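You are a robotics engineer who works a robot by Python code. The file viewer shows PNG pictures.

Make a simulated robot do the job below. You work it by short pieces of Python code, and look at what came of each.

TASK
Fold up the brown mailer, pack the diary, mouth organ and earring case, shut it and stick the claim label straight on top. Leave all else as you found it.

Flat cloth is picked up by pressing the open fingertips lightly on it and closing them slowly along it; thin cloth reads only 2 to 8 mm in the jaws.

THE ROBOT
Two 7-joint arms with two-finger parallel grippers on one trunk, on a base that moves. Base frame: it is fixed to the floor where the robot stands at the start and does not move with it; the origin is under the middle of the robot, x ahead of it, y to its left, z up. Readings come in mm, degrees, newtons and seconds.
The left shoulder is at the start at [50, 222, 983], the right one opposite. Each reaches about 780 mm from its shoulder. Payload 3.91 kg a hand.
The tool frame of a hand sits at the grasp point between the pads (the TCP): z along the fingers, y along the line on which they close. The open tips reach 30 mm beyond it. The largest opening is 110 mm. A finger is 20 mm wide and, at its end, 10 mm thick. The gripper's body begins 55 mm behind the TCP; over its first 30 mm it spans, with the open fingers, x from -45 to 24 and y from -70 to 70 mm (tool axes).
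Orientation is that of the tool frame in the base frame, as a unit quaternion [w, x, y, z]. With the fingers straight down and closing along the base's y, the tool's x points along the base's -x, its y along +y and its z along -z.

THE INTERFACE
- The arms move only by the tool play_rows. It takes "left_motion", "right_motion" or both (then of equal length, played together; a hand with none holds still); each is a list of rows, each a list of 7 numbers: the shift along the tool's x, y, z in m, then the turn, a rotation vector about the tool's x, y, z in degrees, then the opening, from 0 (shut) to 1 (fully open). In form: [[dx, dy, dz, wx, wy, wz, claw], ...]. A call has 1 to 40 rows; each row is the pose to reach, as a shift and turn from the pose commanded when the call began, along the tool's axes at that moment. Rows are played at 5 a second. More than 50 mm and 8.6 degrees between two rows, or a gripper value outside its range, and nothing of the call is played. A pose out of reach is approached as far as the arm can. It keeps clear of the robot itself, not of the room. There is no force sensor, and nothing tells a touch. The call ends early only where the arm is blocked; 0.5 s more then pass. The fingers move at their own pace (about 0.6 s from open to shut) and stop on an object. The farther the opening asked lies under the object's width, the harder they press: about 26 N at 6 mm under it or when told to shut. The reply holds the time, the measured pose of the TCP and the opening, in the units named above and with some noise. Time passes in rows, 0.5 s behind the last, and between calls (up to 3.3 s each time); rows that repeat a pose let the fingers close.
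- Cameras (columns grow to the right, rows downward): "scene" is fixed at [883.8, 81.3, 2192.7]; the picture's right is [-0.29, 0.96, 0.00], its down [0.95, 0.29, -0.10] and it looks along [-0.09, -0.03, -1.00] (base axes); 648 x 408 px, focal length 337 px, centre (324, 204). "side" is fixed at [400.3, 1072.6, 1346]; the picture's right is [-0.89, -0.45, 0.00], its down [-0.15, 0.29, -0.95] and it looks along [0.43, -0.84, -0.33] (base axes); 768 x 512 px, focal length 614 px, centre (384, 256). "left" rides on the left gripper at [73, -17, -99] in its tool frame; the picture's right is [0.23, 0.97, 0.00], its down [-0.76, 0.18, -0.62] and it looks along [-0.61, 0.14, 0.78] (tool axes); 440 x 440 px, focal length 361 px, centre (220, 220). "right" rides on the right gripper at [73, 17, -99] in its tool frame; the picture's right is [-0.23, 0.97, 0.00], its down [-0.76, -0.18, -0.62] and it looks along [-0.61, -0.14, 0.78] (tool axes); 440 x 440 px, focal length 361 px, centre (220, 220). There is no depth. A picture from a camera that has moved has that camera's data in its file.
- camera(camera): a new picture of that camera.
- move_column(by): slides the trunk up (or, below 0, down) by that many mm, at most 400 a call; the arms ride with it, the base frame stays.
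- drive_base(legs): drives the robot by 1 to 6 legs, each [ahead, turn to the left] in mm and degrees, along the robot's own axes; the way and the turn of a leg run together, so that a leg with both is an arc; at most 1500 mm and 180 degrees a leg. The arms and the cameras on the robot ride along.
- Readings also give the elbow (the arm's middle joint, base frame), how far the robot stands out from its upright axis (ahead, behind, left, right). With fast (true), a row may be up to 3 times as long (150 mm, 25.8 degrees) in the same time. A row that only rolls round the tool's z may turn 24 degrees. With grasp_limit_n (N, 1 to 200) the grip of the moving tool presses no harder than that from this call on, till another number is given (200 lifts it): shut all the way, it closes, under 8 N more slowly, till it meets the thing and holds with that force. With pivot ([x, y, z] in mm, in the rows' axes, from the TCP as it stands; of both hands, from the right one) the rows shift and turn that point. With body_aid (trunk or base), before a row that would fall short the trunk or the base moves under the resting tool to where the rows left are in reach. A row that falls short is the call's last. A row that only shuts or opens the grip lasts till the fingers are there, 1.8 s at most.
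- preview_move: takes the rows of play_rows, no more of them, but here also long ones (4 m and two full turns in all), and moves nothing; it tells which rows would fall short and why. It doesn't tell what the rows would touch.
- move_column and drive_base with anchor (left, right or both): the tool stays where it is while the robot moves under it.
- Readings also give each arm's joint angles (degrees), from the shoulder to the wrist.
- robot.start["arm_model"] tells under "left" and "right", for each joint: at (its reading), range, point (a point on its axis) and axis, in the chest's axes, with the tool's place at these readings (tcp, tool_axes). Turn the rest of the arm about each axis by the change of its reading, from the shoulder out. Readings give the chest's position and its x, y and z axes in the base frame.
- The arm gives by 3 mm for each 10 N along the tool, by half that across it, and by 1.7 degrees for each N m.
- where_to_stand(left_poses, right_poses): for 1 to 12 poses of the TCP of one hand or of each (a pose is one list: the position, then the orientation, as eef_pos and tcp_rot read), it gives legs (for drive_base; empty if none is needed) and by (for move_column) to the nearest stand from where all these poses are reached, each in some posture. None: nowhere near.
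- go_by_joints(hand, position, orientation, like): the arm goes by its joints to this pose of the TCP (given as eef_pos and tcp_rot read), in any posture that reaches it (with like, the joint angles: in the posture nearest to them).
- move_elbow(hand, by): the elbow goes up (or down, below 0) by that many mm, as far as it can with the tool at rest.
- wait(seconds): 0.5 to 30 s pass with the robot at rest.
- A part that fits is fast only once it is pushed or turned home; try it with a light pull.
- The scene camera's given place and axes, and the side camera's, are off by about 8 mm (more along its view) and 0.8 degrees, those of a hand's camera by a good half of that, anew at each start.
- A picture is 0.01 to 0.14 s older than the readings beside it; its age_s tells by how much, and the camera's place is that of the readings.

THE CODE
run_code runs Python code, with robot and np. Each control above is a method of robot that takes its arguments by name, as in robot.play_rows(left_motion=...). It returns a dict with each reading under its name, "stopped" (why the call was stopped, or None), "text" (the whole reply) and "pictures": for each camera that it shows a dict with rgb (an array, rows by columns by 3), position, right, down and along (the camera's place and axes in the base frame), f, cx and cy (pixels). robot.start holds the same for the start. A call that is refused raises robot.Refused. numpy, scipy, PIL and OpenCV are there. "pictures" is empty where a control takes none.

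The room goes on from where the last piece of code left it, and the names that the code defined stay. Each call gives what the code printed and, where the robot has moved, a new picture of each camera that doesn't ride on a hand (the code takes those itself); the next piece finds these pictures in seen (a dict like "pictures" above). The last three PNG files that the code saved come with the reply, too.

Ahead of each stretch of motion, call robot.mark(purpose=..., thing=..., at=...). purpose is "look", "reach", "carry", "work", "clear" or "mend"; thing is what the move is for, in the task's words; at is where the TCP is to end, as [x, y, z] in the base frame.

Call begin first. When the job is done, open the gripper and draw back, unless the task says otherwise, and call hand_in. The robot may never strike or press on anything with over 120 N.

Request:
begin()

```text
The code runs in /workdir/runs/start0.
time_s: 0.0
left_eef_pos: [342.4, 10.8, 1137.0]
left_tcp_rot: [-0.001, 0.0, 1.0, -0.001]
left_opening: 110.0
left_joint angles: [134.3, 9.8, -81.6, 71.9, -49.7, 115.2, -105.1]
left_elbow: [261.2, 251.2, 1189.5]
right_eef_pos: [330.2, -327.0, 1143.9]
right_tcp_rot: [0.0, 0.0, 1.0, 0.0]
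right_opening: 109.9
right_joint angles: [-7.0, 135.5, 39.3, 84.3, -42.6, 114.5, -155.4]
right_elbow: [91.5, -422.7, 1199.0]
trunk travel left (down, up): [-225.0, 257.0]
robot x, y, heading: [0.8, 1.8, -0.0]
stands out: [386.0, 293.0, 319.0, 494.0]
chest position: [-0.9, 0.9, 982.7]
chest axes: [[1.0, 0.0, 0.0], [0.0, 1.0, 0.0], [0.0, 0.0, 1.0]]
at 0 s; pictures: scene, side
```

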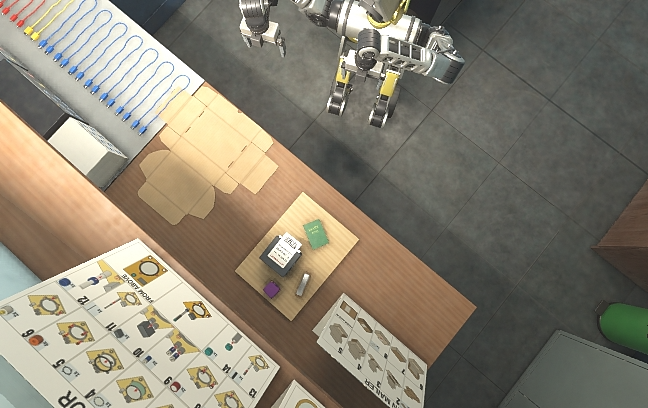

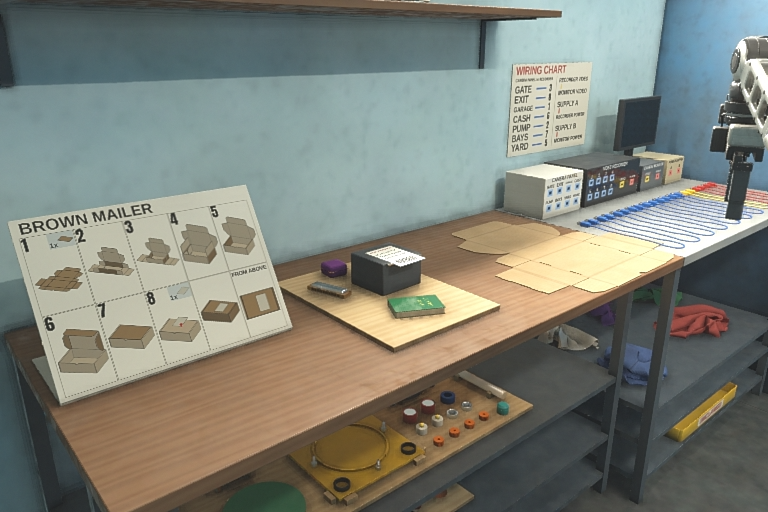

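```python
from PIL import Image
import numpy as np, json
print(robot.start.keys())
print(robot.start['text'])
print(json.dumps(robot.start['arm_model'],default=lambda o:o.tolist() if hasattr(o,'tolist') else str(o)))
P=robot.start['pictures']
for k,v in P.items():
    print(k,{a:b for a,b in v.items() if a!='rgb'})
def crop(p,box,s,name):
    im=Image.fromarray(p['rgb']).crop(box)
    im=im.resize((im.width*s,im.height*s),Image.LANCZOS); im.save(name)
crop(P['side'],(0,175,310,415),4,'a.png')
crop(P['scene'],(120,70,300,240),6,'b.png')
crop(P['side'],(430,190,710,320),4,'c.png')
```

```text
dict_keys(['stopped', 'text', 'time_s', 'left_eef_pos', 'left_tcp_rot', 'left_opening', 'left_joint angles', 'left_elbow', 'right_eef_pos', 'right_tcp_rot', 'right_opening', 'right_joint angles', 'right_elbow', 'trunk travel left (down, up)', 'robot x, y, heading', 'stands out', 'chest position', 'chest axes', 'pictures', 'arm_model'])
time_s: 0.0
left_eef_pos: [342.4, 10.8, 1137.0]
left_tcp_rot: [-0.001, 0.0, 1.0, -0.001]
left_opening: 110.0
left_joint angles: [134.3, 9.8, -81.6, 71.9, -49.7, 115.2, -105.1]
left_elbow: [261.2, 251.2, 1189.5]
right_eef_pos: [330.2, -327.0, 1143.9]
right_tcp_rot: [0.0, 0.0, 1.0, 0.0]
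right_opening: 109.9
right_joint angles: [-7.0, 135.5, 39.3, 84.3, -42.6, 114.5, -155.4]
right_elbow: [91.5, -422.7, 1199.0]
trunk travel left (down, up): [-225.0, 257.0]
robot x, y, heading: [0.8, 1.8, -0.0]
stands out: [386.0, 293.0, 319.0, 494.0]
chest position: [-0.9, 0.9, 982.7]
chest axes: [[1.0, 0.0, 0.0], [0.0, 1.0, 0.0], [0.0, 0.0, 1.0]]
{"left": {"at": [134.34, 9.82, -81.57, 71.92, -49.67, 115.16, -105.08], "range": [[-66.0, 170.0], [-23.0, 147.0], [-147.0, 147.0], [2.0, 144.0], [-164.0, 164.0], [-115.0, 115.0], [-172.0, 172.0]], "point": [[50.0, 157.8, 0.0], [50.0, 222.2, 0.0], [112.9, 237.5, 61.5], [260.1, 253.5, 209.4], [295.1, 182.3, 260.3], [341.3, 11.2, 343.6], [341.3, 11.2, 288.6]], "axis": [[0.0, -1.0, 0.0], [-0.6989, 0.0, 0.7152], [-0.7047, -0.1705, -0.6887], [0.7093, -0.1444, -0.69], [-0.236, 0.8737, -0.4254], [0.9654, 0.2607, -0.0001], [0.0, 0.0003, 1.0]], "slides": [false, false, false, false, false, false, false], "tcp": [341.3, 11.1, 153.6], "tool_axes": [[-1.0, -0.0005, 0.0], [-0.0005, 1.0, -0.0003], [0.0, -0.0003, -1.0]]}, "right": {"at": [-7.01, 135.47, 39.32, 84.3, -42.61, 114.53, -155.37], "range": [[-66.0, 170.0], [-23.0, 147.0], [-147.0, 147.0], [2.0, 144.0], [-164.0, 164.0], [-115.0, 115.0], [-172.0, 172.0]], "point": [[50.0, -157.8, 0.0], [50.0, -222.2, 0.0], [57.8, -284.9, 63.2], [92.3, -421.9, 217.5], [168.6, -401.8, 269.1], [330.5, -327.4, 350.5], [330.5, -327.4, 295.5]], "axis": [[0.0, -1.0, 0.0], [-0.9925, 0.0, 0.1221], [0.087, -0.7013, 0.7075], [-0.5626, 0.5515, 0.6159], [0.8267, 0.3797, 0.4152], [-0.4174, 0.9087, 0.0], [0.0, 0.0, -1.0]], "slides": [false, false, false, false, false, false, false], "tcp": [330.5, -327.4, 160.5], "tool_axes": [[-1.0, -0.0007, 0.0], [-0.0007, 1.0, 0.0], [0.0, 0.0, -1.0]]}}
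scene {'position': array([ 883.8,   81.3, 2192.7]), 'right': array([-0.2868,  0.958 ,  0.    ]), 'down': array([ 0.9534,  0.2855, -0.098 ]), 'along': array([-0.0939, -0.0281, -0.9952]), 'f': 337.1, 'cx': 324.0, 'cy': 204.0, 'age_s': 0.024}
right {'position': array([ 257. , -310. , 1242.6]), 'right': array([0.2267, 0.9739, 0.0011]), 'down': array([ 0.7619, -0.1781,  0.6227]), 'along': array([ 0.6067, -0.1403, -0.7825]), 'f': 361.1, 'cx': 220.0, 'cy': 220.0, 'age_s': 0.042}
left {'position': array([ 268. ,   -5.5, 1235.3]), 'right': array([-0.2275,  0.9738,  0.0012]), 'down': array([0.7624, 0.1774, 0.6222]), 'along': array([ 0.6057,  0.1424, -0.7828]), 'f': 361.1, 'cx': 220.0, 'cy': 220.0, 'age_s': 0.033}
side {'position': array([ 400.3, 1072.6, 1346. ]), 'right': array([-0.8911, -0.4538,  0.    ]), 'down': array([-0.1482,  0.2909, -0.9452]), 'along': array([ 0.429 , -0.8423, -0.3264]), 'f': 613.6, 'cx': 384.0, 'cy': 256.0, 'age_s': 0.022}
at 0 s; pictures: a.png, b.png, c.png
```

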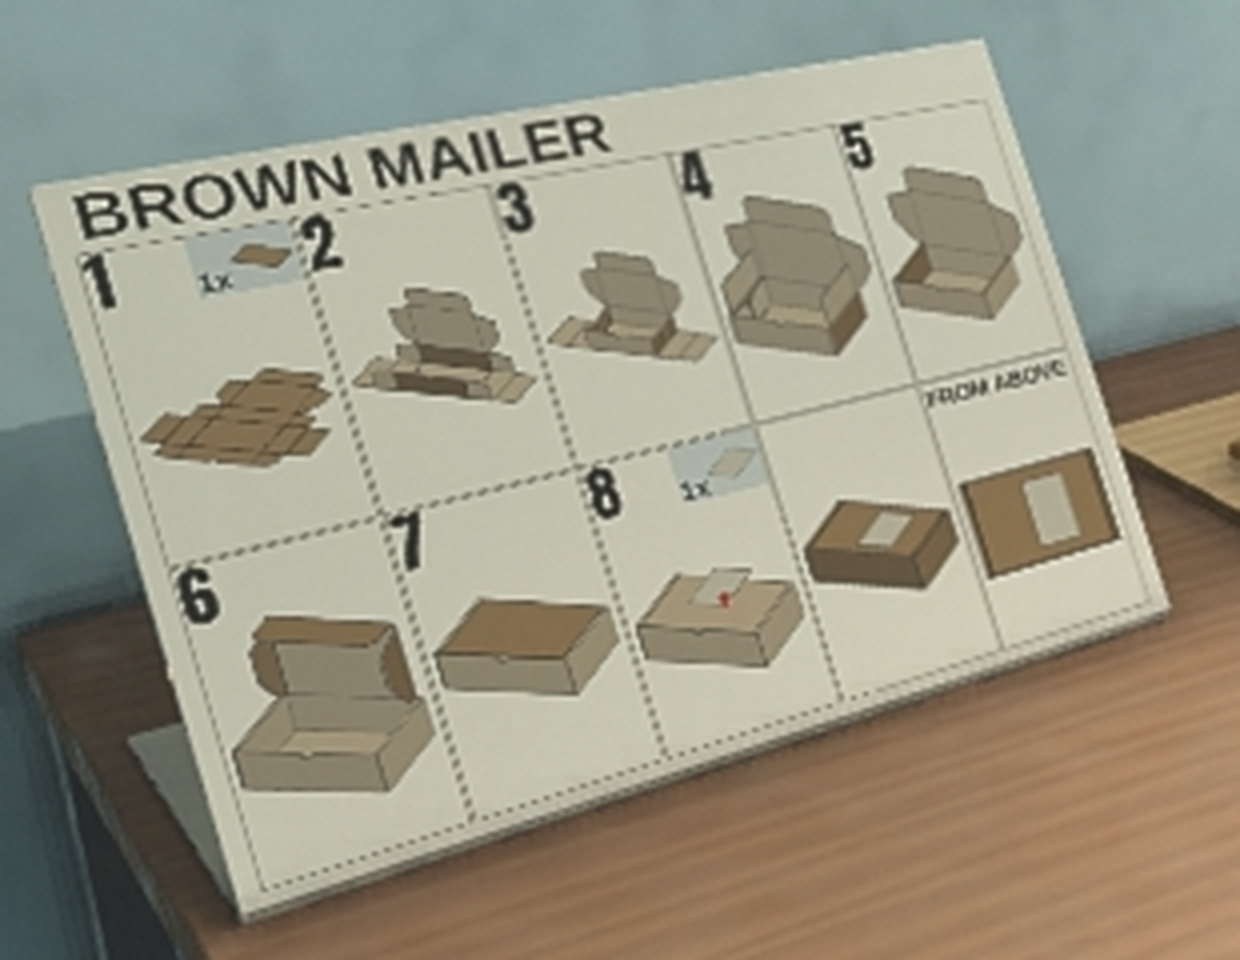

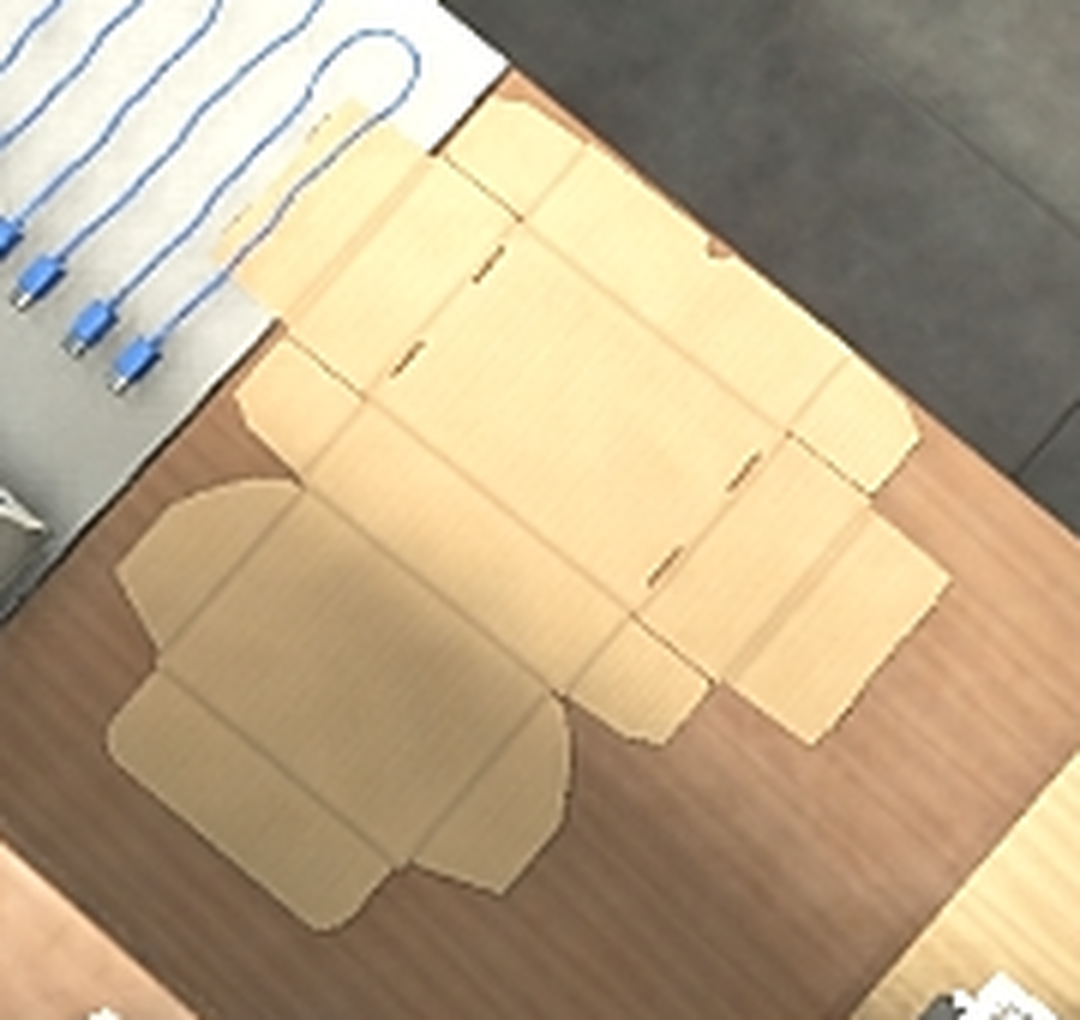

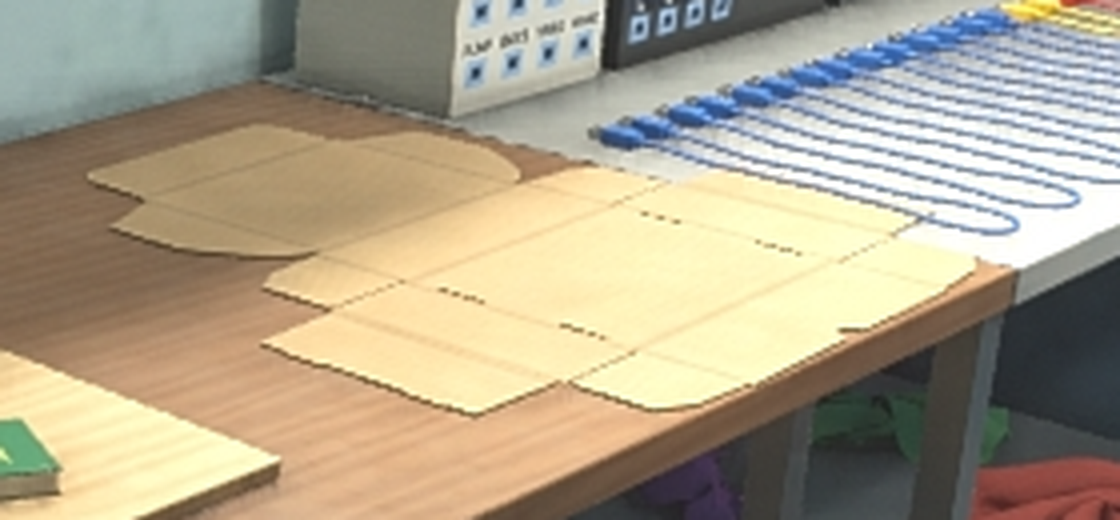

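```python
import cv2
from scipy.spatial.transform import Rotation as Rot
np.set_printoptions(precision=1,suppress=True,linewidth=160)
def avg(cam,n=8):
    ps=[robot.camera(camera=cam)['pictures'][cam] for i in range(n)]
    p=dict(ps[-1]); p['rgb']=np.clip(np.mean([q['rgb'].astype(float) for q in ps],0)+.5,0,255).astype(np.uint8)
    for k in ['position','right','down','along']: p[k]=np.mean([q[k] for q in ps],0)
    return p
def ray(p,u,v):
    d=np.array(p['along'])+np.array(p['right'])*(u-p['cx'])/p['f']+np.array(p['down'])*(v-p['cy'])/p['f']
    return np.array(p['position'],float),d/np.linalg.norm(d)
def onz(p,u,v,z):
    o,d=ray(p,u,v); return o+d*(z-o[2])/d[2]
def proj(p,X):
    d=np.array(X,float)-p['position']; z=d@p['along']
    return np.stack([p['cx']+p['f']*(d@p['right'])/z,p['cy']+p['f']*(d@p['down'])/z],-1)
def tri(*obs):
    A=np.zeros((3,3));b=np.zeros(3);rs=[]
    for p,u,v in obs:
        o,d=ray(p,u,v);M=np.eye(3)-np.outer(d,d);A+=M;b+=M@o;rs.append((M,o))
    X=np.linalg.solve(A,b); return X,[round(float(np.linalg.norm(M@(X-o))),1) for M,o in rs]
S0=avg('scene',6);D0=avg('side',6)
def sc(x,y): return (S0,120+x/6,70+y/6)
def sd(x,y): return (D0,430+x/4,190+y/4)
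pairs={'tablecorner':((512,68),(1014,268)),'LinF':((951,578),(474,414)),'LinB':((815,746),(262,345)),'baseFL':((790,433),(636,352)),'baseBL':((633,613),(402,282)),'baseFR':((523,218),(838,262)),'baseBR':((366,398),(617,203)),'wingL':((501,893),(110,229))}
for k,(a,b) in pairs.items(): print(k,*tri(sc(*a),sd(*b)))
crop(S0,(225,180,370,330),7,'a.png')
crop(D0,(270,230,510,360),5,'b.png')
crop(S0,(300,280,440,408),7,'c.png')
print(robot.camera(camera='left')['text'])
```

```text
tablecorner [ 395.9 -585.7  832.2] [5.7, 5.7]
LinF [ 650.6 -183.3  833. ] [10.0, 10.0]
LinB [ 786.9 -238.1  831.1] [10.7, 10.7]
baseFL [ 586.9 -319.2  833.2] [8.6, 8.6]
baseBL [ 738.3 -383.6  832. ] [7.6, 7.6]
baseFR [ 497.  -543.1  833.6] [6.1, 6.1]
baseBR [ 647.4 -607.   833.2] [8.5, 8.5]
wingL [ 944.3 -410.8  828.7] [9.2, 9.2]
taken
at 0 s; pictures: a.png, b.png, c.png
```

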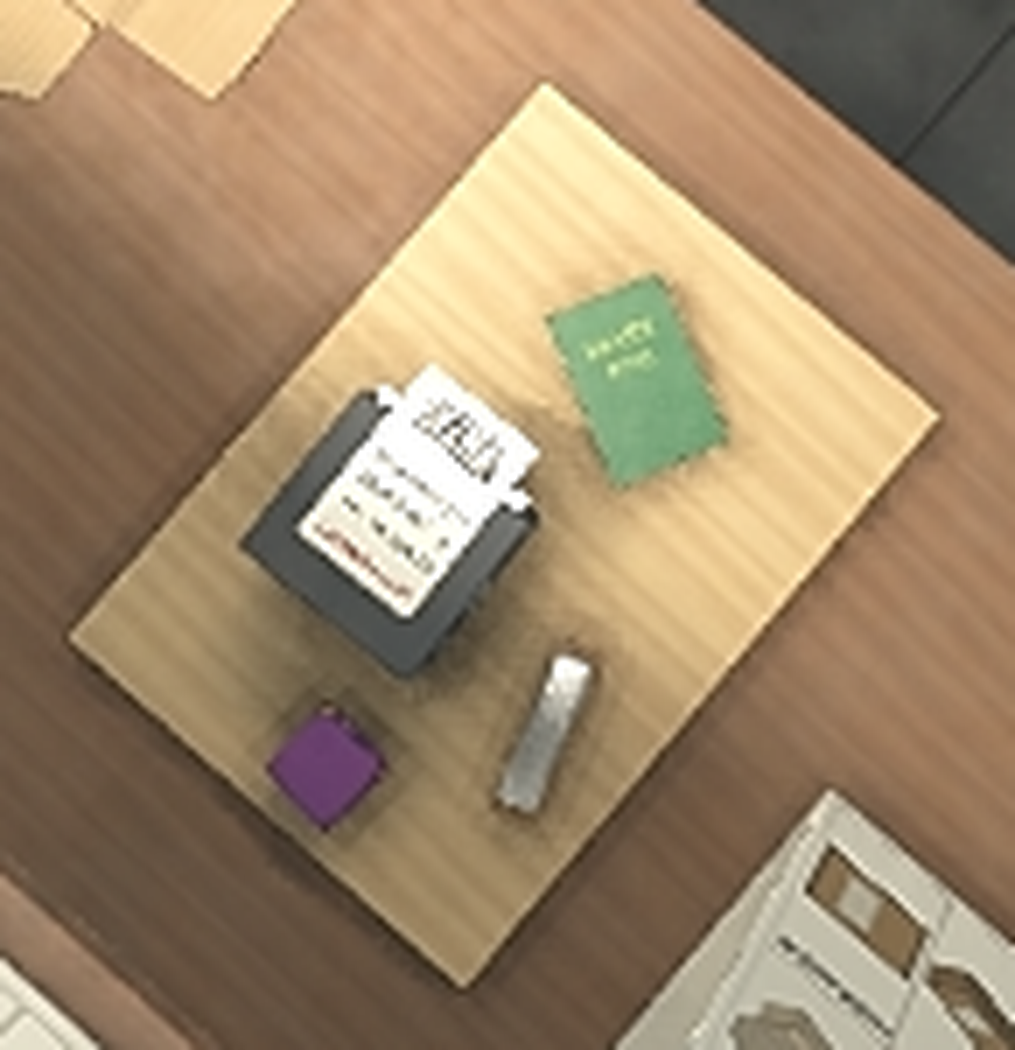

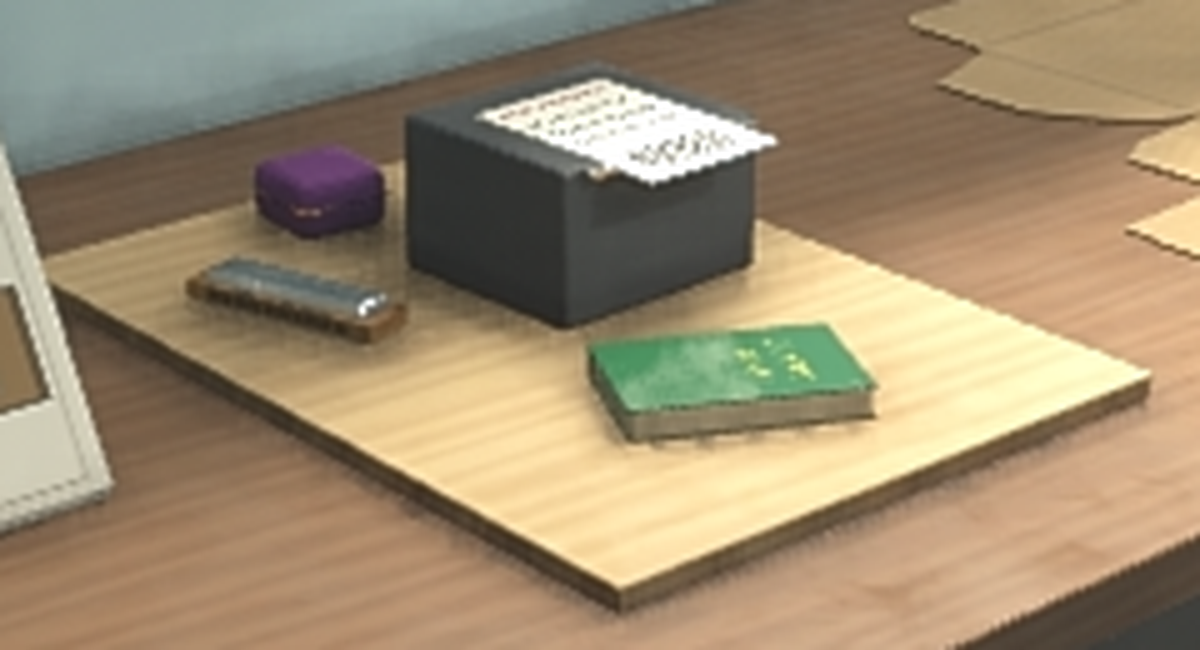

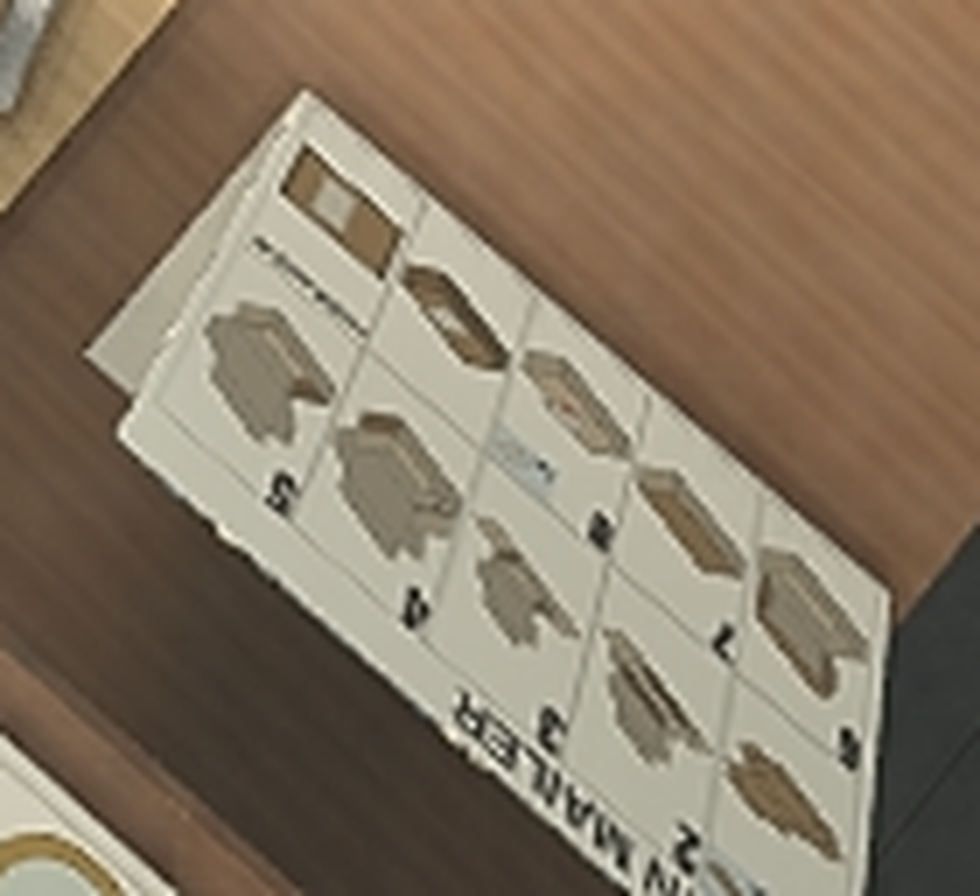

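```python
def Rz(a): 
    a=np.radians(a);return np.array([[np.cos(a),-np.sin(a),0],[np.sin(a),np.cos(a),0],[0,0,1]])
def rectify(p,org,ang,z,xr,yr,s,name=None,grid=50):
    # image: up = +x(local), left=+y(local)
    xs=np.arange(xr[1],xr[0],-1/s);ys=np.arange(yr[1],yr[0],-1/s)
    X,Y=np.meshgrid(xs,ys,indexing='ij')
    W=np.stack([X,Y,0*X],-1)@Rz(ang).T+np.array([org[0],org[1],z])
    uv=proj(p,W).astype(np.float32)-0.5
    im=cv2.remap(p['rgb'],uv[...,0],uv[...,1],cv2.INTER_CUBIC)
    if grid:
        for x in range(int(np.ceil(xr[0]/grid))*grid,int(xr[1]),grid):
            r=int((xr[1]-x)*s);cv2.line(im,(0,r),(12,r),(255,0,0),1);cv2.putText(im,str(x),(14,r+4),0,0.4,(255,0,0),1)
            for y in range(int(np.ceil(yr[0]/grid))*grid,int(yr[1]),grid):
                cv2.circle(im,(int((yr[1]-y)*s),r),1,(255,0,0),-1)
        for y in range(int(np.ceil(yr[0]/grid))*grid,int(yr[1]),grid):
            c=int((yr[1]-y)*s);cv2.line(im,(c,0),(c,12),(255,0,0),1);cv2.putText(im,str(y),(c-12,24),0,0.4,(255,0,0),1)
    if name: Image.fromarray(im).save(name)
    return im
cs=[onz(*sc(*a),832) for a in [(790,433),(633,613),(523,218),(366,398)]]
print(cs,np.mean(cs,0))
C0=np.mean(cs,0)
rectify(S0,C0,-22,832,(-200,450),(-330,330),1.8,'a.png')
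rectify(S0,C0,-22,832,(-500,700),(-600,1100),0.8,'b.png',100)
L0=robot.camera(camera='left')['pictures']['left'];R0=robot.camera(camera='right')['pictures']['right']
Image.fromarray(np.hstack([L0['rgb'],R0['rgb']])).resize((1760,880),Image.LANCZOS).save('c.png')
```

```text
[array([ 595.2, -317. ,  832. ]), array([ 745.6, -381. ,  832. ]), array([ 502.8, -542. ,  832. ]), array([ 655.6, -604.7,  832. ])] [ 624.8 -461.2  832. ]
at 0 s; pictures: a.png, b.png, c.png
```

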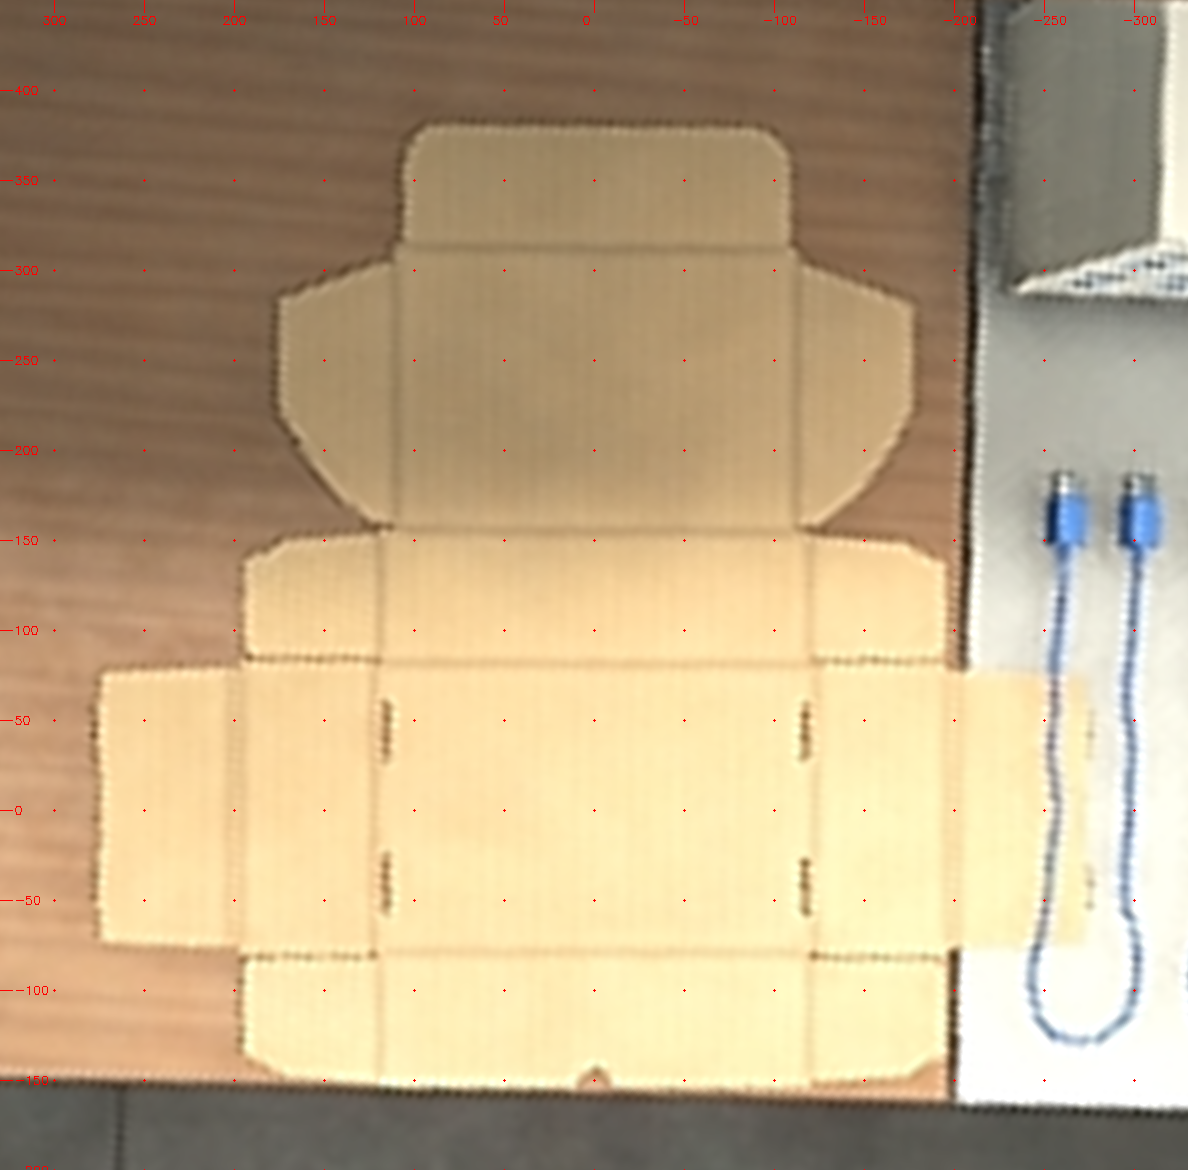

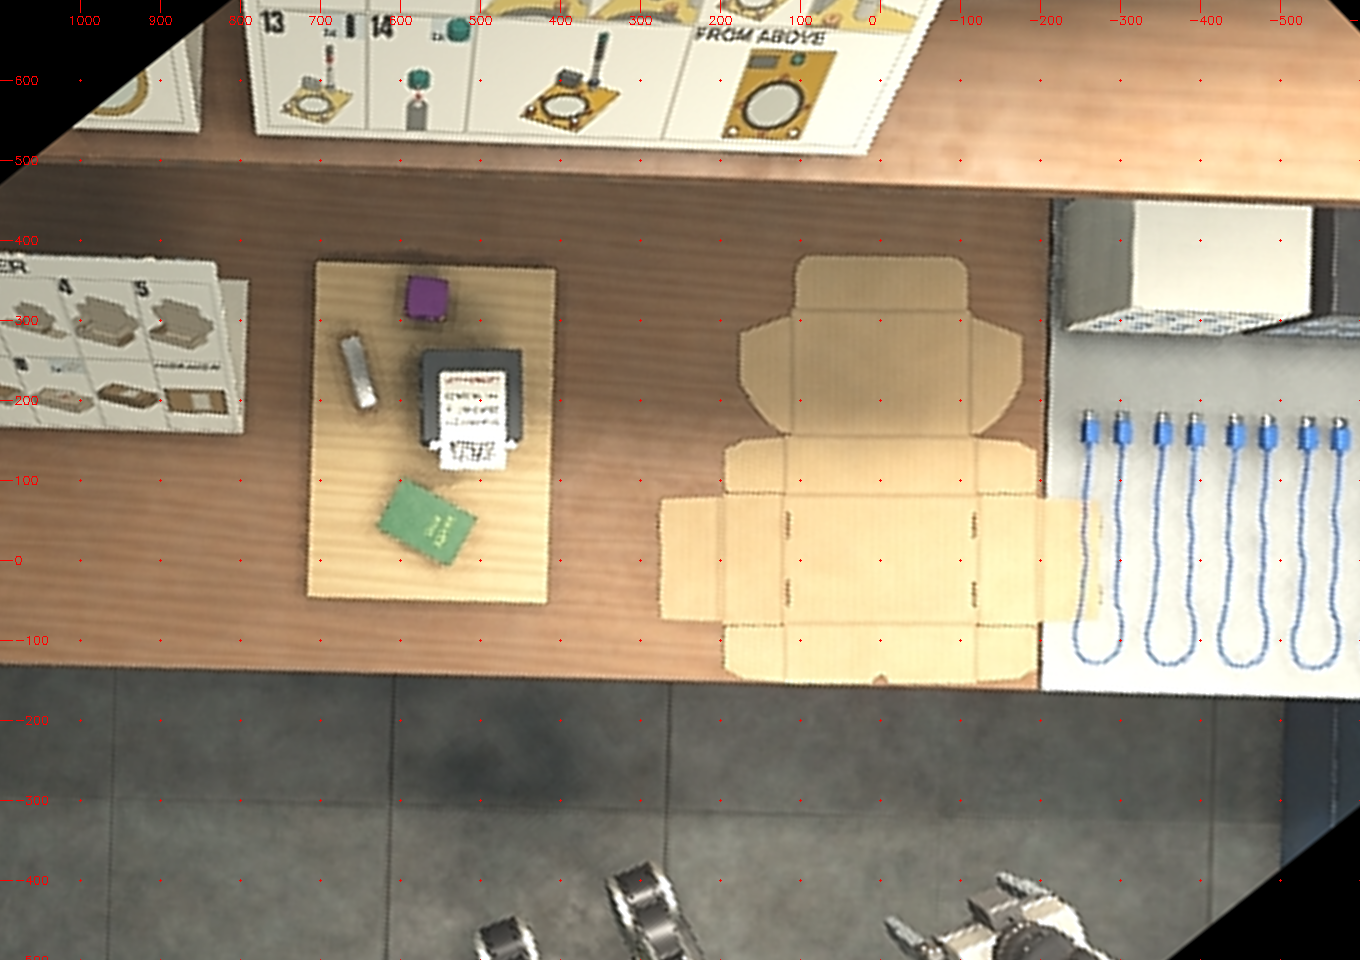

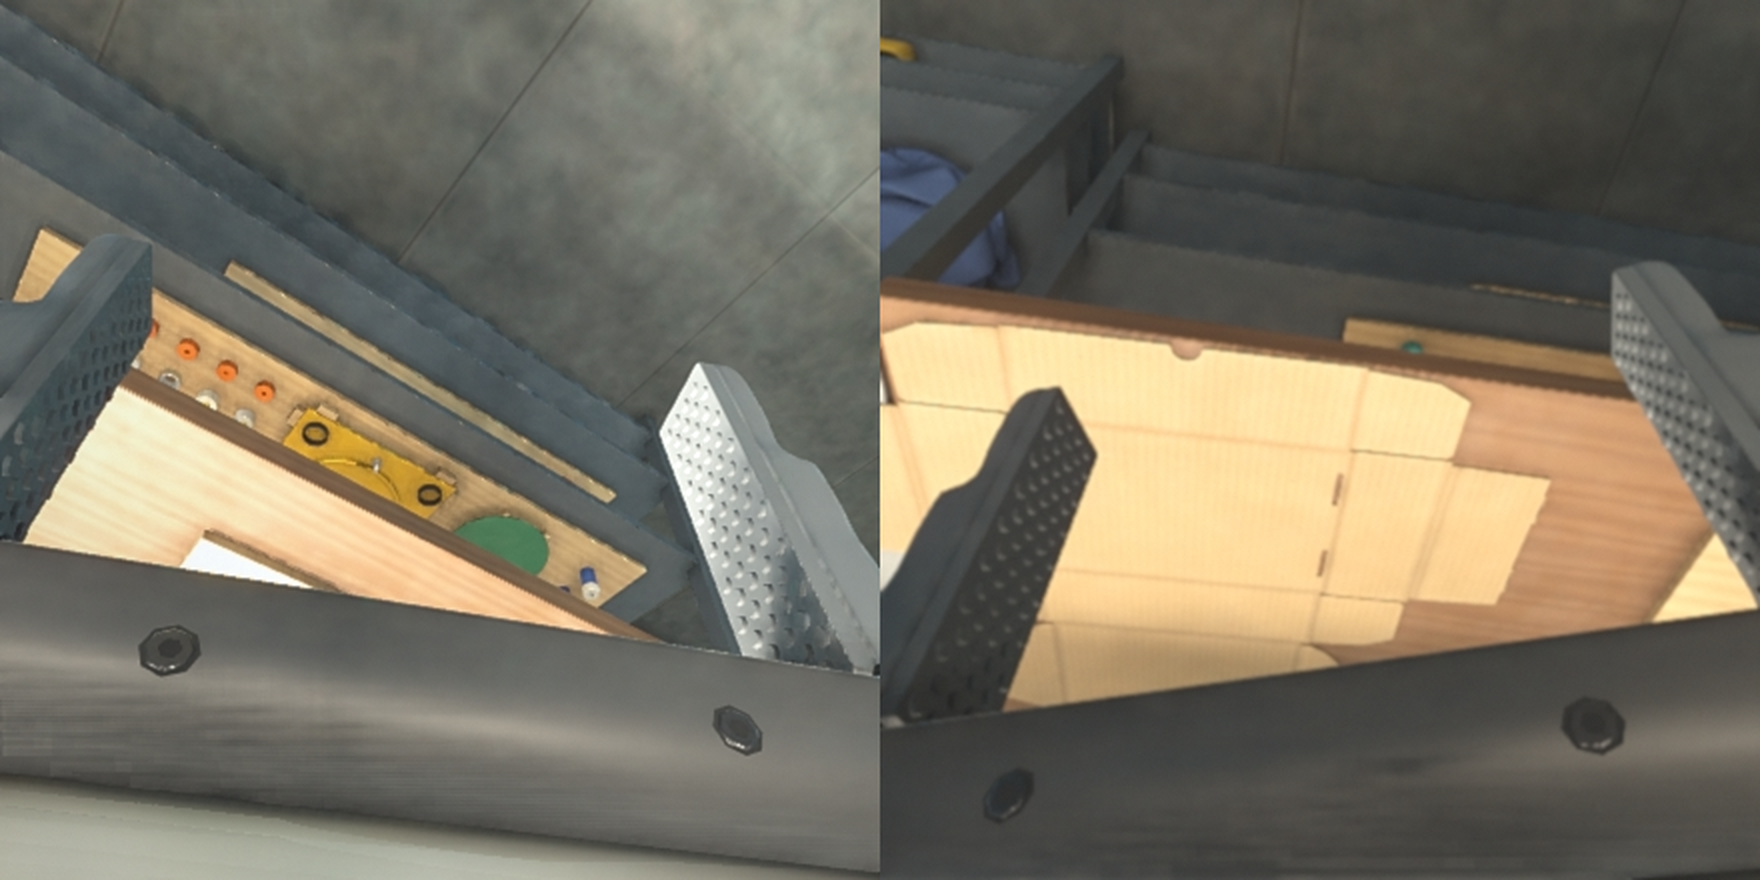

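```python
crop(D0,(680,20,768,240),5,'a.png')
crop(S0,(220,0,480,140),5,'b.png')
def q_of(R): 
    q=Rot.from_matrix(R).as_quat(); return [float(q[3]),float(q[0]),float(q[1]),float(q[2])]
def R_of(q): return Rot.from_quat([q[1],q[2],q[3],q[0]]).as_matrix()
DOWN=np.diag([-1.,1,-1])
def Wp(p): return Rz(-22)@np.array([p[0],p[1],0])+np.array([C0[0],C0[1],832+p[2]])
qd=q_of(Rz(-22)@DOWN)
def pose(p): return list(map(float,Wp(p)))+qd
for name,l,r in [('box',[pose((0,100,30)),pose((0,300,30)),pose((100,200,30))],[pose((0,100,30)),pose((0,-150,30)),pose((100,-50,30))]),('case',[pose((320,565,40))],None)]:
    try:
        o=robot.where_to_stand(left_poses=l,right_poses=r) if r else robot.where_to_stand(left_poses=l)
        print(name,o['text'])
    except Exception as e: print(name,e)
print(Rz(22)@(np.array([0.8,1.8,832])-C0))
help(robot.play_rows)
```

```text
box legs: [[0.0, -45.0], [424.3, 0.0], [0.0, 30.0]]
by: 0.0
case legs: [[450.0, 0.0], [0.0, -60.0]]
by: 100.0
[-752.   195.5    0. ]
Help on function call in module __main__:

call(**given)
at 0 s; pictures: scene, side, a.png, b.png
```

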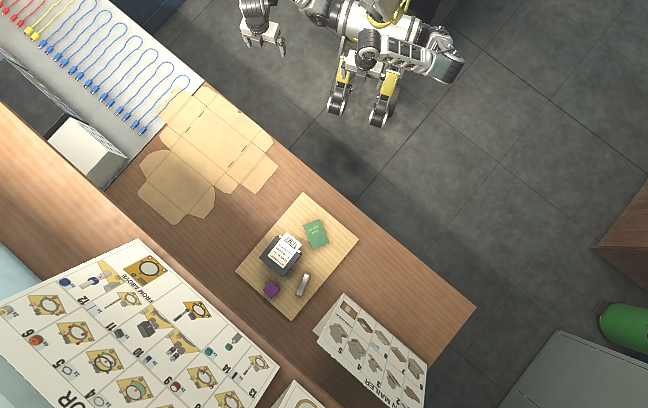

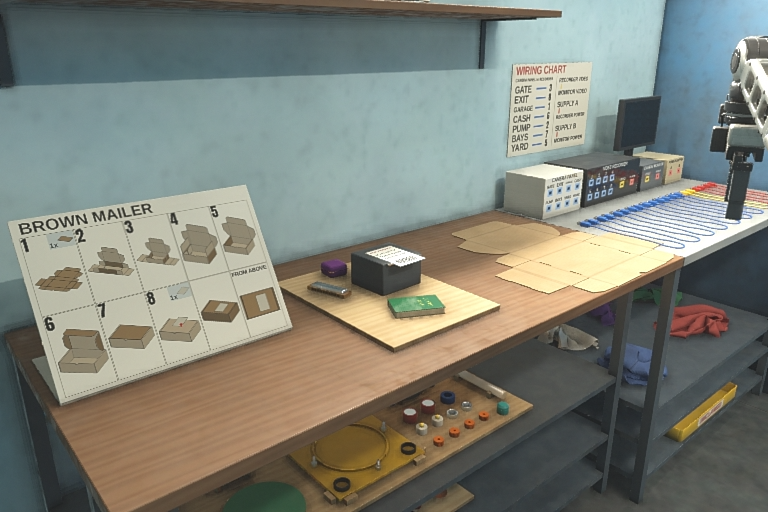

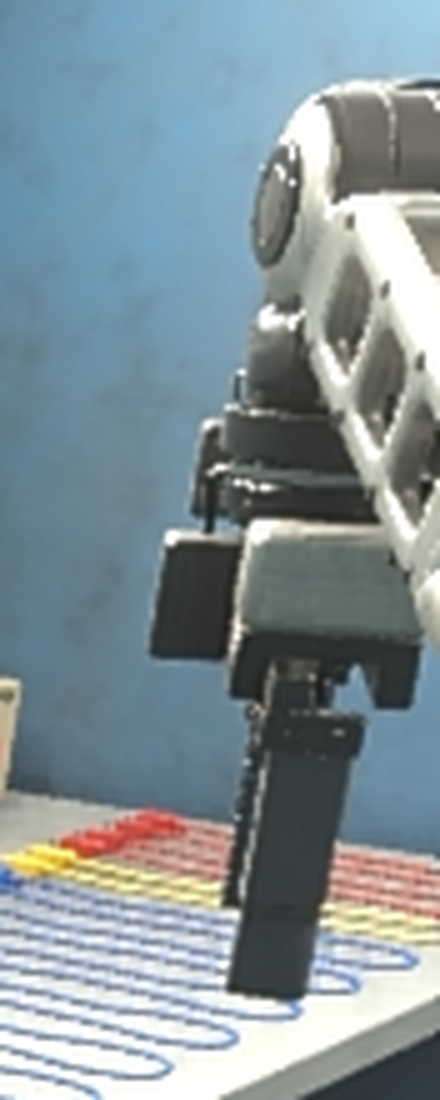

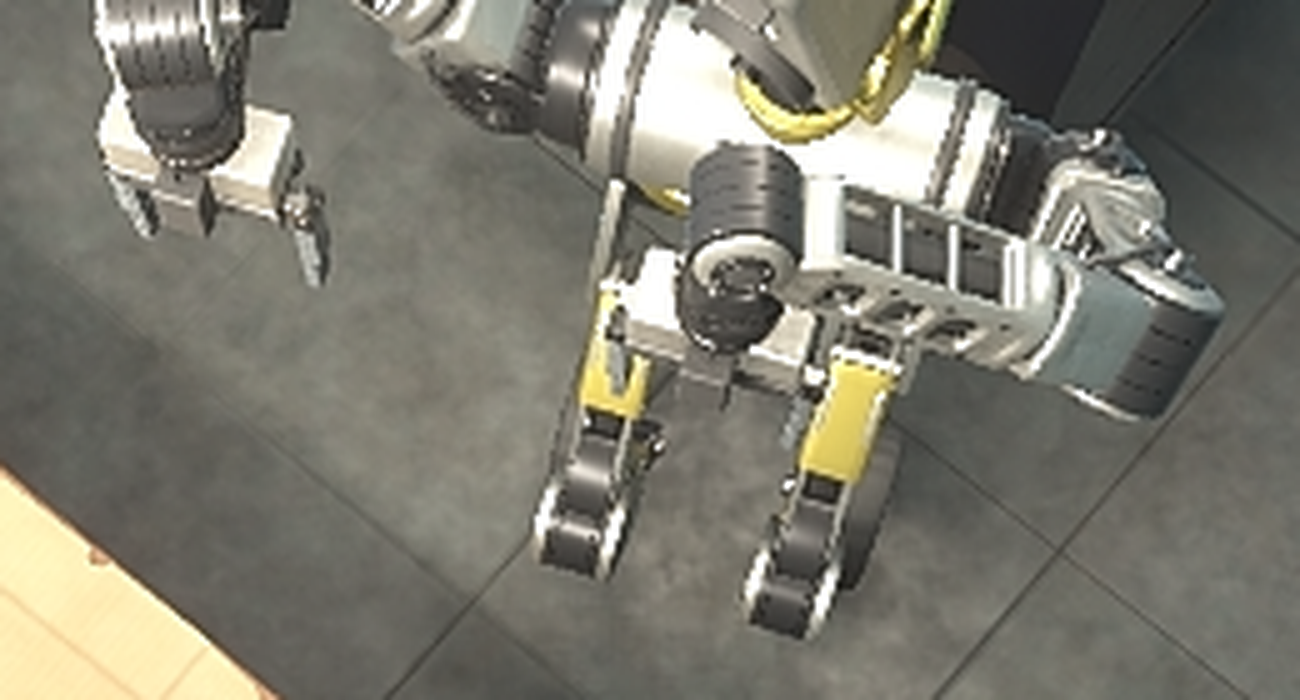

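```python
crop(D0,(500,260,768,512),4,'a.png')
R0=avg('right',6);L0=avg('left',6)
Image.fromarray(R0['rgb']).resize((1320,1320),Image.LANCZOS).save('b.png')
def Lp(X): return Rz(22)@(np.array(X)-np.array([C0[0],C0[1],0]))
for (u,v) in [(220+562/5,580/5),(220+790/5,640/5)]:
    for z in (0,100,300,400,500): print(z,onz(S0,u,v,z))
```

```text
0 [ 92.5 -96.8   0. ]
100 [128.6 -88.7 100. ]
300 [200.7 -72.4 300. ]
400 [236.8 -64.3 400. ]
500 [272.9 -56.2 500. ]
0 [ 84.4 218.7   0. ]
100 [120.8 212.5 100. ]
300 [193.7 199.9 300. ]
400 [230.2 193.7 400. ]
500 [266.7 187.4 500. ]
at 0 s; pictures: a.png, b.png
```

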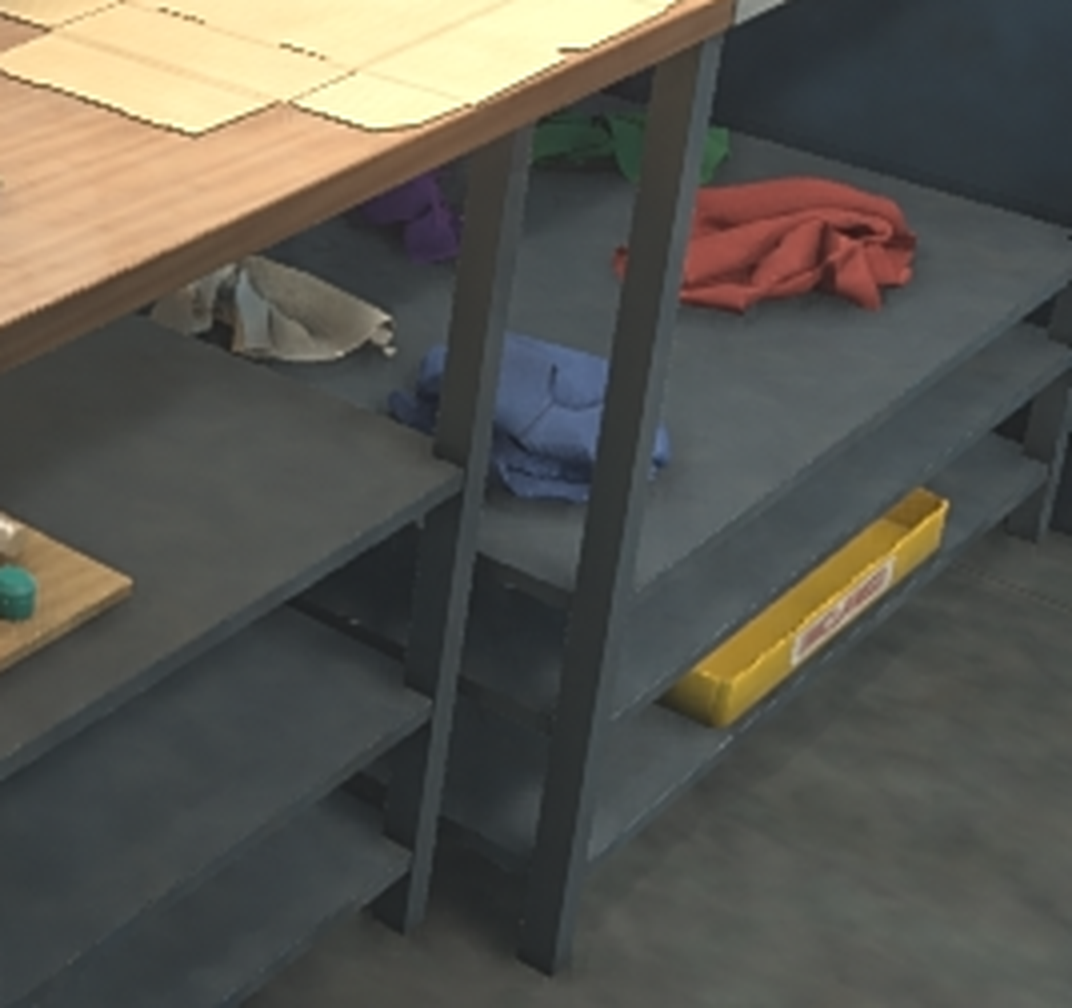

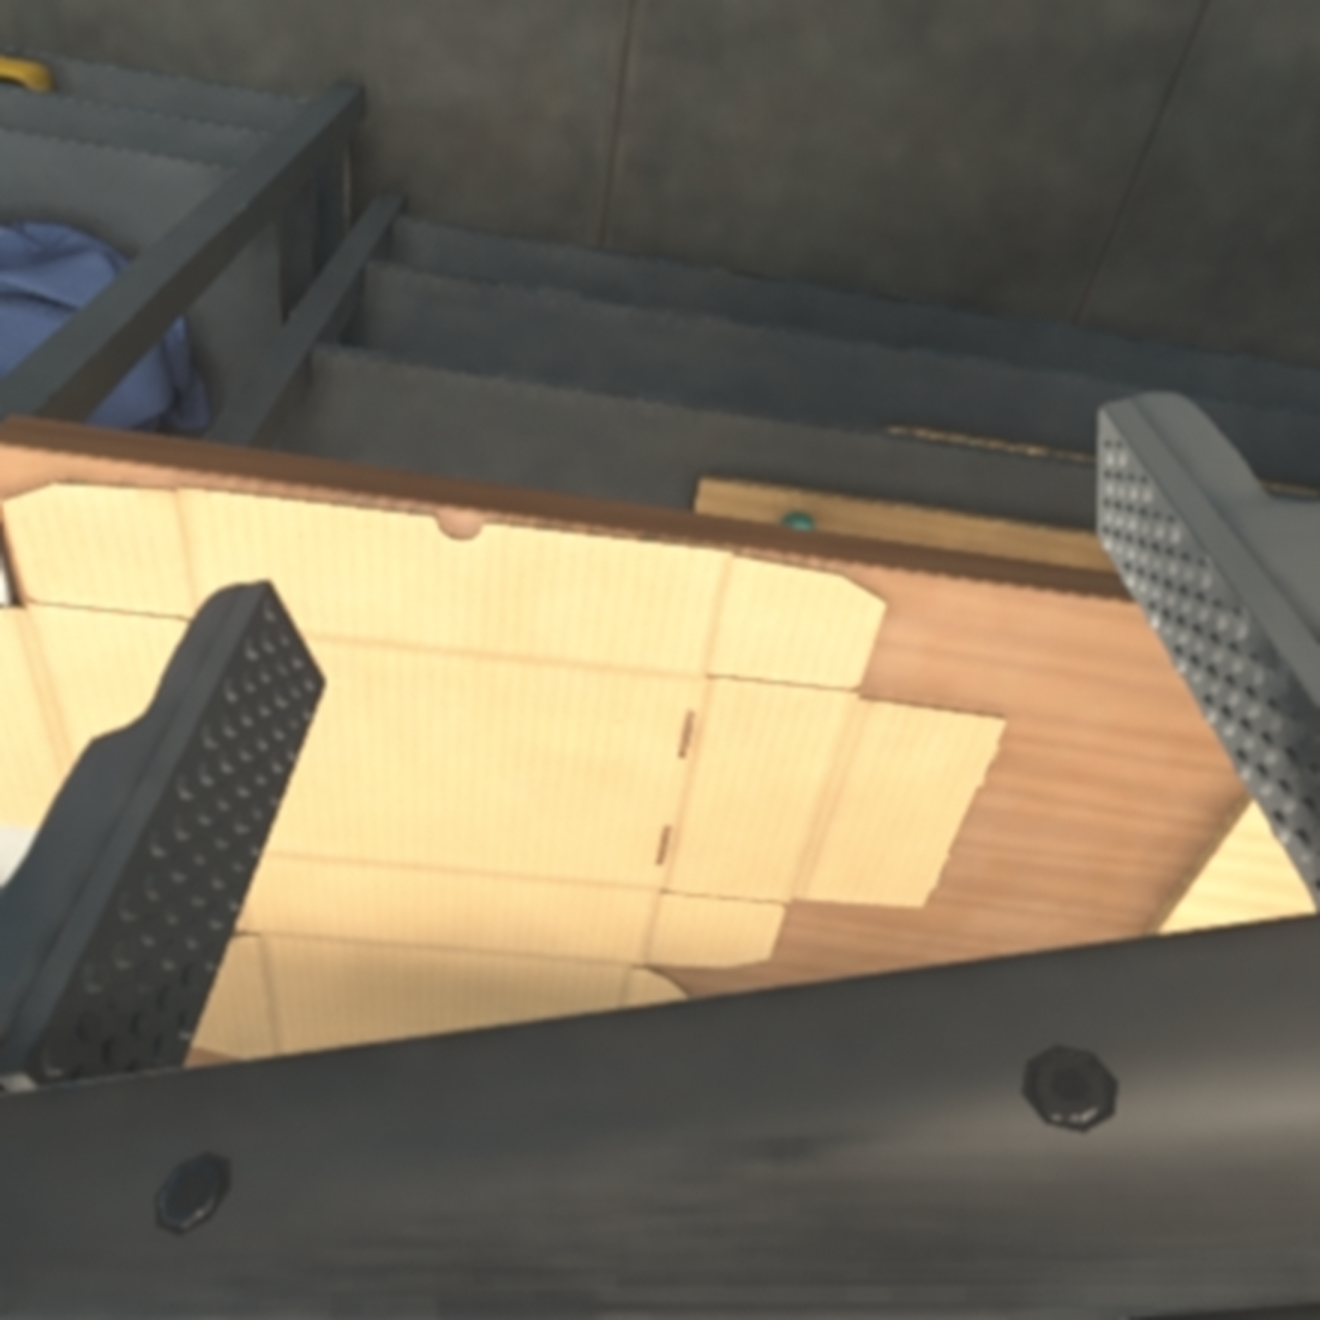

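```python
from scipy.optimize import least_squares
def adj(p,x):
    q=dict(p);R=Rot.from_rotvec(np.radians(x[3:6])).as_matrix()
    M=np.stack([p['right'],p['down'],p['along']],1)
    U,_,Vt=np.linalg.svd(M);M=U@Vt
    q['position']=np.array(p['position'])+M@x[:3];M=M@R
    q['right'],q['down'],q['along']=M.T;return q
def s_(x,y):return ('S',120+x/6,70+y/6)
def d_(x,y):return ('D',430+x/4,190+y/4)
def d2(x,y):return ('D',500+x/4,260+y/4)
def r_(x,y):return ('R',x/3,y/3)
def s3(x,y):return ('S',225+x/7,180+y/7)
def d3(x,y):return ('D',270+x/5,230+y/5)
OBS={'LinF':[s_(951,578),d_(474,414),r_(1006,719)],'LinB':[s_(815,746),d_(262,345),r_(925,907)],
'baseFL':[s_(790,433),d_(636,352),r_(708,676)],'baseBL':[s_(633,613),d_(402,282),r_(662,890)],
'baseFR':[s_(523,218),d_(838,262),r_(192,620)],'baseBR':[s_(366,398),d_(617,203)],
'wingL':[s_(501,893),d_(110,229)],'earFL':[s_(921,438),r_(887,604)],'tc':[s_(512,68),d_(1014,268)],
'slotF':[s_(744,471),d_(583,332),r_(686,734)],'slotB':[s_(665,566),d_(461,295),r_(663,845)],
'tray1':[s3(546,82),d3(1149,372)],'tray2':[s3(941,416),d3(621,590)],'tray3':[s3(464,990),d3(45,262)],
'leg1':[d2(418,928),r_(404,202)],'leg2':[d2(555,975),r_(364,92)],
'sh1':[d2(465,470),r_(312,346)],'sh2':[d2(430,703),r_(368,262)],'board':[d2(133,582),r_(700,479)],
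'tcL':[('S',476,307),('D',105,515)]}
del OBS['tcL']
CAM={'S':S0,'D':D0,'R':R0}
names=list(OBS);X0=np.array([tri(*[(CAM[c],u,v) for c,u,v in OBS[n]])[0] for n in names])
flat=['LinF','LinB','baseFL','baseBL','baseFR','baseBR','wingL','earFL','slotF','slotB']
def res(x):
    cams={c:adj(CAM[c],x[6*i:6*i+6]) for i,c in enumerate('SDR')};X=x[18:].reshape(-1,3);r=[]
    for n,Xn in zip(names,X):
        for c,u,v in OBS[n]: r+=list((proj(cams[c],Xn)-[u,v])/(0.5 if n in flat or 'tray' in n else 1.5))
    for i,s in enumerate([(5,.5),(5,.5),(3,.3)]): r+=list(x[6*i:6*i+3]/s[0])+list(x[6*i+3:6*i+6]/s[1])
    zs=np.array([X[names.index(n),2] for n in flat]);r+=list((zs-zs.mean())/0.5)
    return np.array(r)
sol=least_squares(res,np.r_[np.zeros(18),X0.ravel()])
np.set_printoptions(precision=2)
print(sol.x[:18].reshape(3,6),sol.cost)
for n,X in zip(names,sol.x[18:].reshape(-1,3)): print(n,X,Lp(X))
CAL={'scene':sol.x[:6],'side':sol.x[6:12],'right':sol.x[12:18],'left':np.zeros(6)}
```

```text
[[-5.3  -0.44  6.95  0.73 -1.34 -0.7 ]
 [-1.82 -4.96 -7.24  0.27 -0.24  0.29]
 [-0.01  0.05  0.12  0.05 -0.13  0.2 ]] 23.0481070039178
LinF [ 655.32 -222.59  829.13] [-61.07 232.63 829.13]
LinB [ 794.88 -275.18  829.36] [ 88.03 236.15 829.36]
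baseFL [ 591.88 -364.24  829.12] [-66.83  77.53 829.12]
baseBL [ 745.96 -424.11  829.15] [ 98.45  79.74 829.15]
baseFR [ 501.62 -594.64  829.2 ] [ -64.21 -169.9   829.2 ]
baseBR [ 654.67 -656.    829.37] [ 100.68 -169.46  829.37]
wingL [ 955.17 -446.53  829.3 ] [300.83 137.32 829.3 ]
earFL [ 568.74 -274.15  829.26] [-122.04  152.39  829.26]
tc [ 397.54 -640.15  825.68] [-143.66 -251.09  825.68]
slotF [ 626.78 -383.51  829.27] [-27.25  72.74 829.27]
slotB [ 707.1  -414.49  829.3 ] [ 58.82  74.09 829.3 ]
tray1 [728.47 -93.44 838.17] [-41.63 379.78 838.17]
tray2 [842.71 179.31 835.61] [-37.88 675.47 835.61]
tray3 [1220.47   16.7   842.04] [373.29 666.21 842.04]
leg1 [ 518.91 -653.62   21.42] [ -26.08 -218.12   21.42]
leg2 [ 414.1  -656.84   12.02] [-122.06 -260.36   12.02]
sh1 [ 521.29 -650.82  427.57] [ -24.93 -214.63  427.57]
sh2 [ 524.02 -650.28  225.88] [ -22.59 -213.1   225.88]
board [ 700.17 -379.35  437.05] [ 39.24 104.09 437.05]
at 0 s; pictures: none, as the robot has not moved
```

```python
print({a:b for a,b in R0.items() if a!='rgb'})
def over(p,pts,box,s,name=None):
    im=Image.fromarray(p['rgb']).crop(box);im=np.array(im.resize((im.width*s,im.height*s),Image.LANCZOS))
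    for X in pts:
        u,v=(proj(p,X)-box[:2])*s;cv2.circle(im,(int(u),int(v)),3,(255,0,0),-1)
    if name:Image.fromarray(im).save(name)
    return im
st=robot.start
pts=[]
for h in ('left','right'):
    R=R_of(st[h+'_tcp_rot']);t=np.array(st[h+'_eef_pos'])
    for a in (-10,10):
        for b in (-55,55): pts.append(t+R@[a,b,30])
    pts.append(t+R@[0,0,-190])
over(S0,pts,(220,0,480,140),5,'a.png')
over(D0,pts,(660,20,768,240),5,'b.png')
a=over(R0,pts+[onz(*sc(*a),832) for a in [(790,433),(633,613),(523,218),(951,578)]],(0,0,440,440),2)
b=over(L0,pts+[onz(S0,225+546/7,180+82/7,844)],(0,0,440,440),2)
Image.fromarray(np.hstack([b,a])).save('c.png')
```

```text
{'position': array([ 257. , -310. , 1242.6]), 'right': array([0.23, 0.97, 0.  ]), 'down': array([ 0.76, -0.18,  0.62]), 'along': array([ 0.61, -0.14, -0.78]), 'f': 361.1, 'cx': 220.0, 'cy': 220.0, 'age_s': 0.042}
at 0 s; pictures: a.png, b.png, c.png
```

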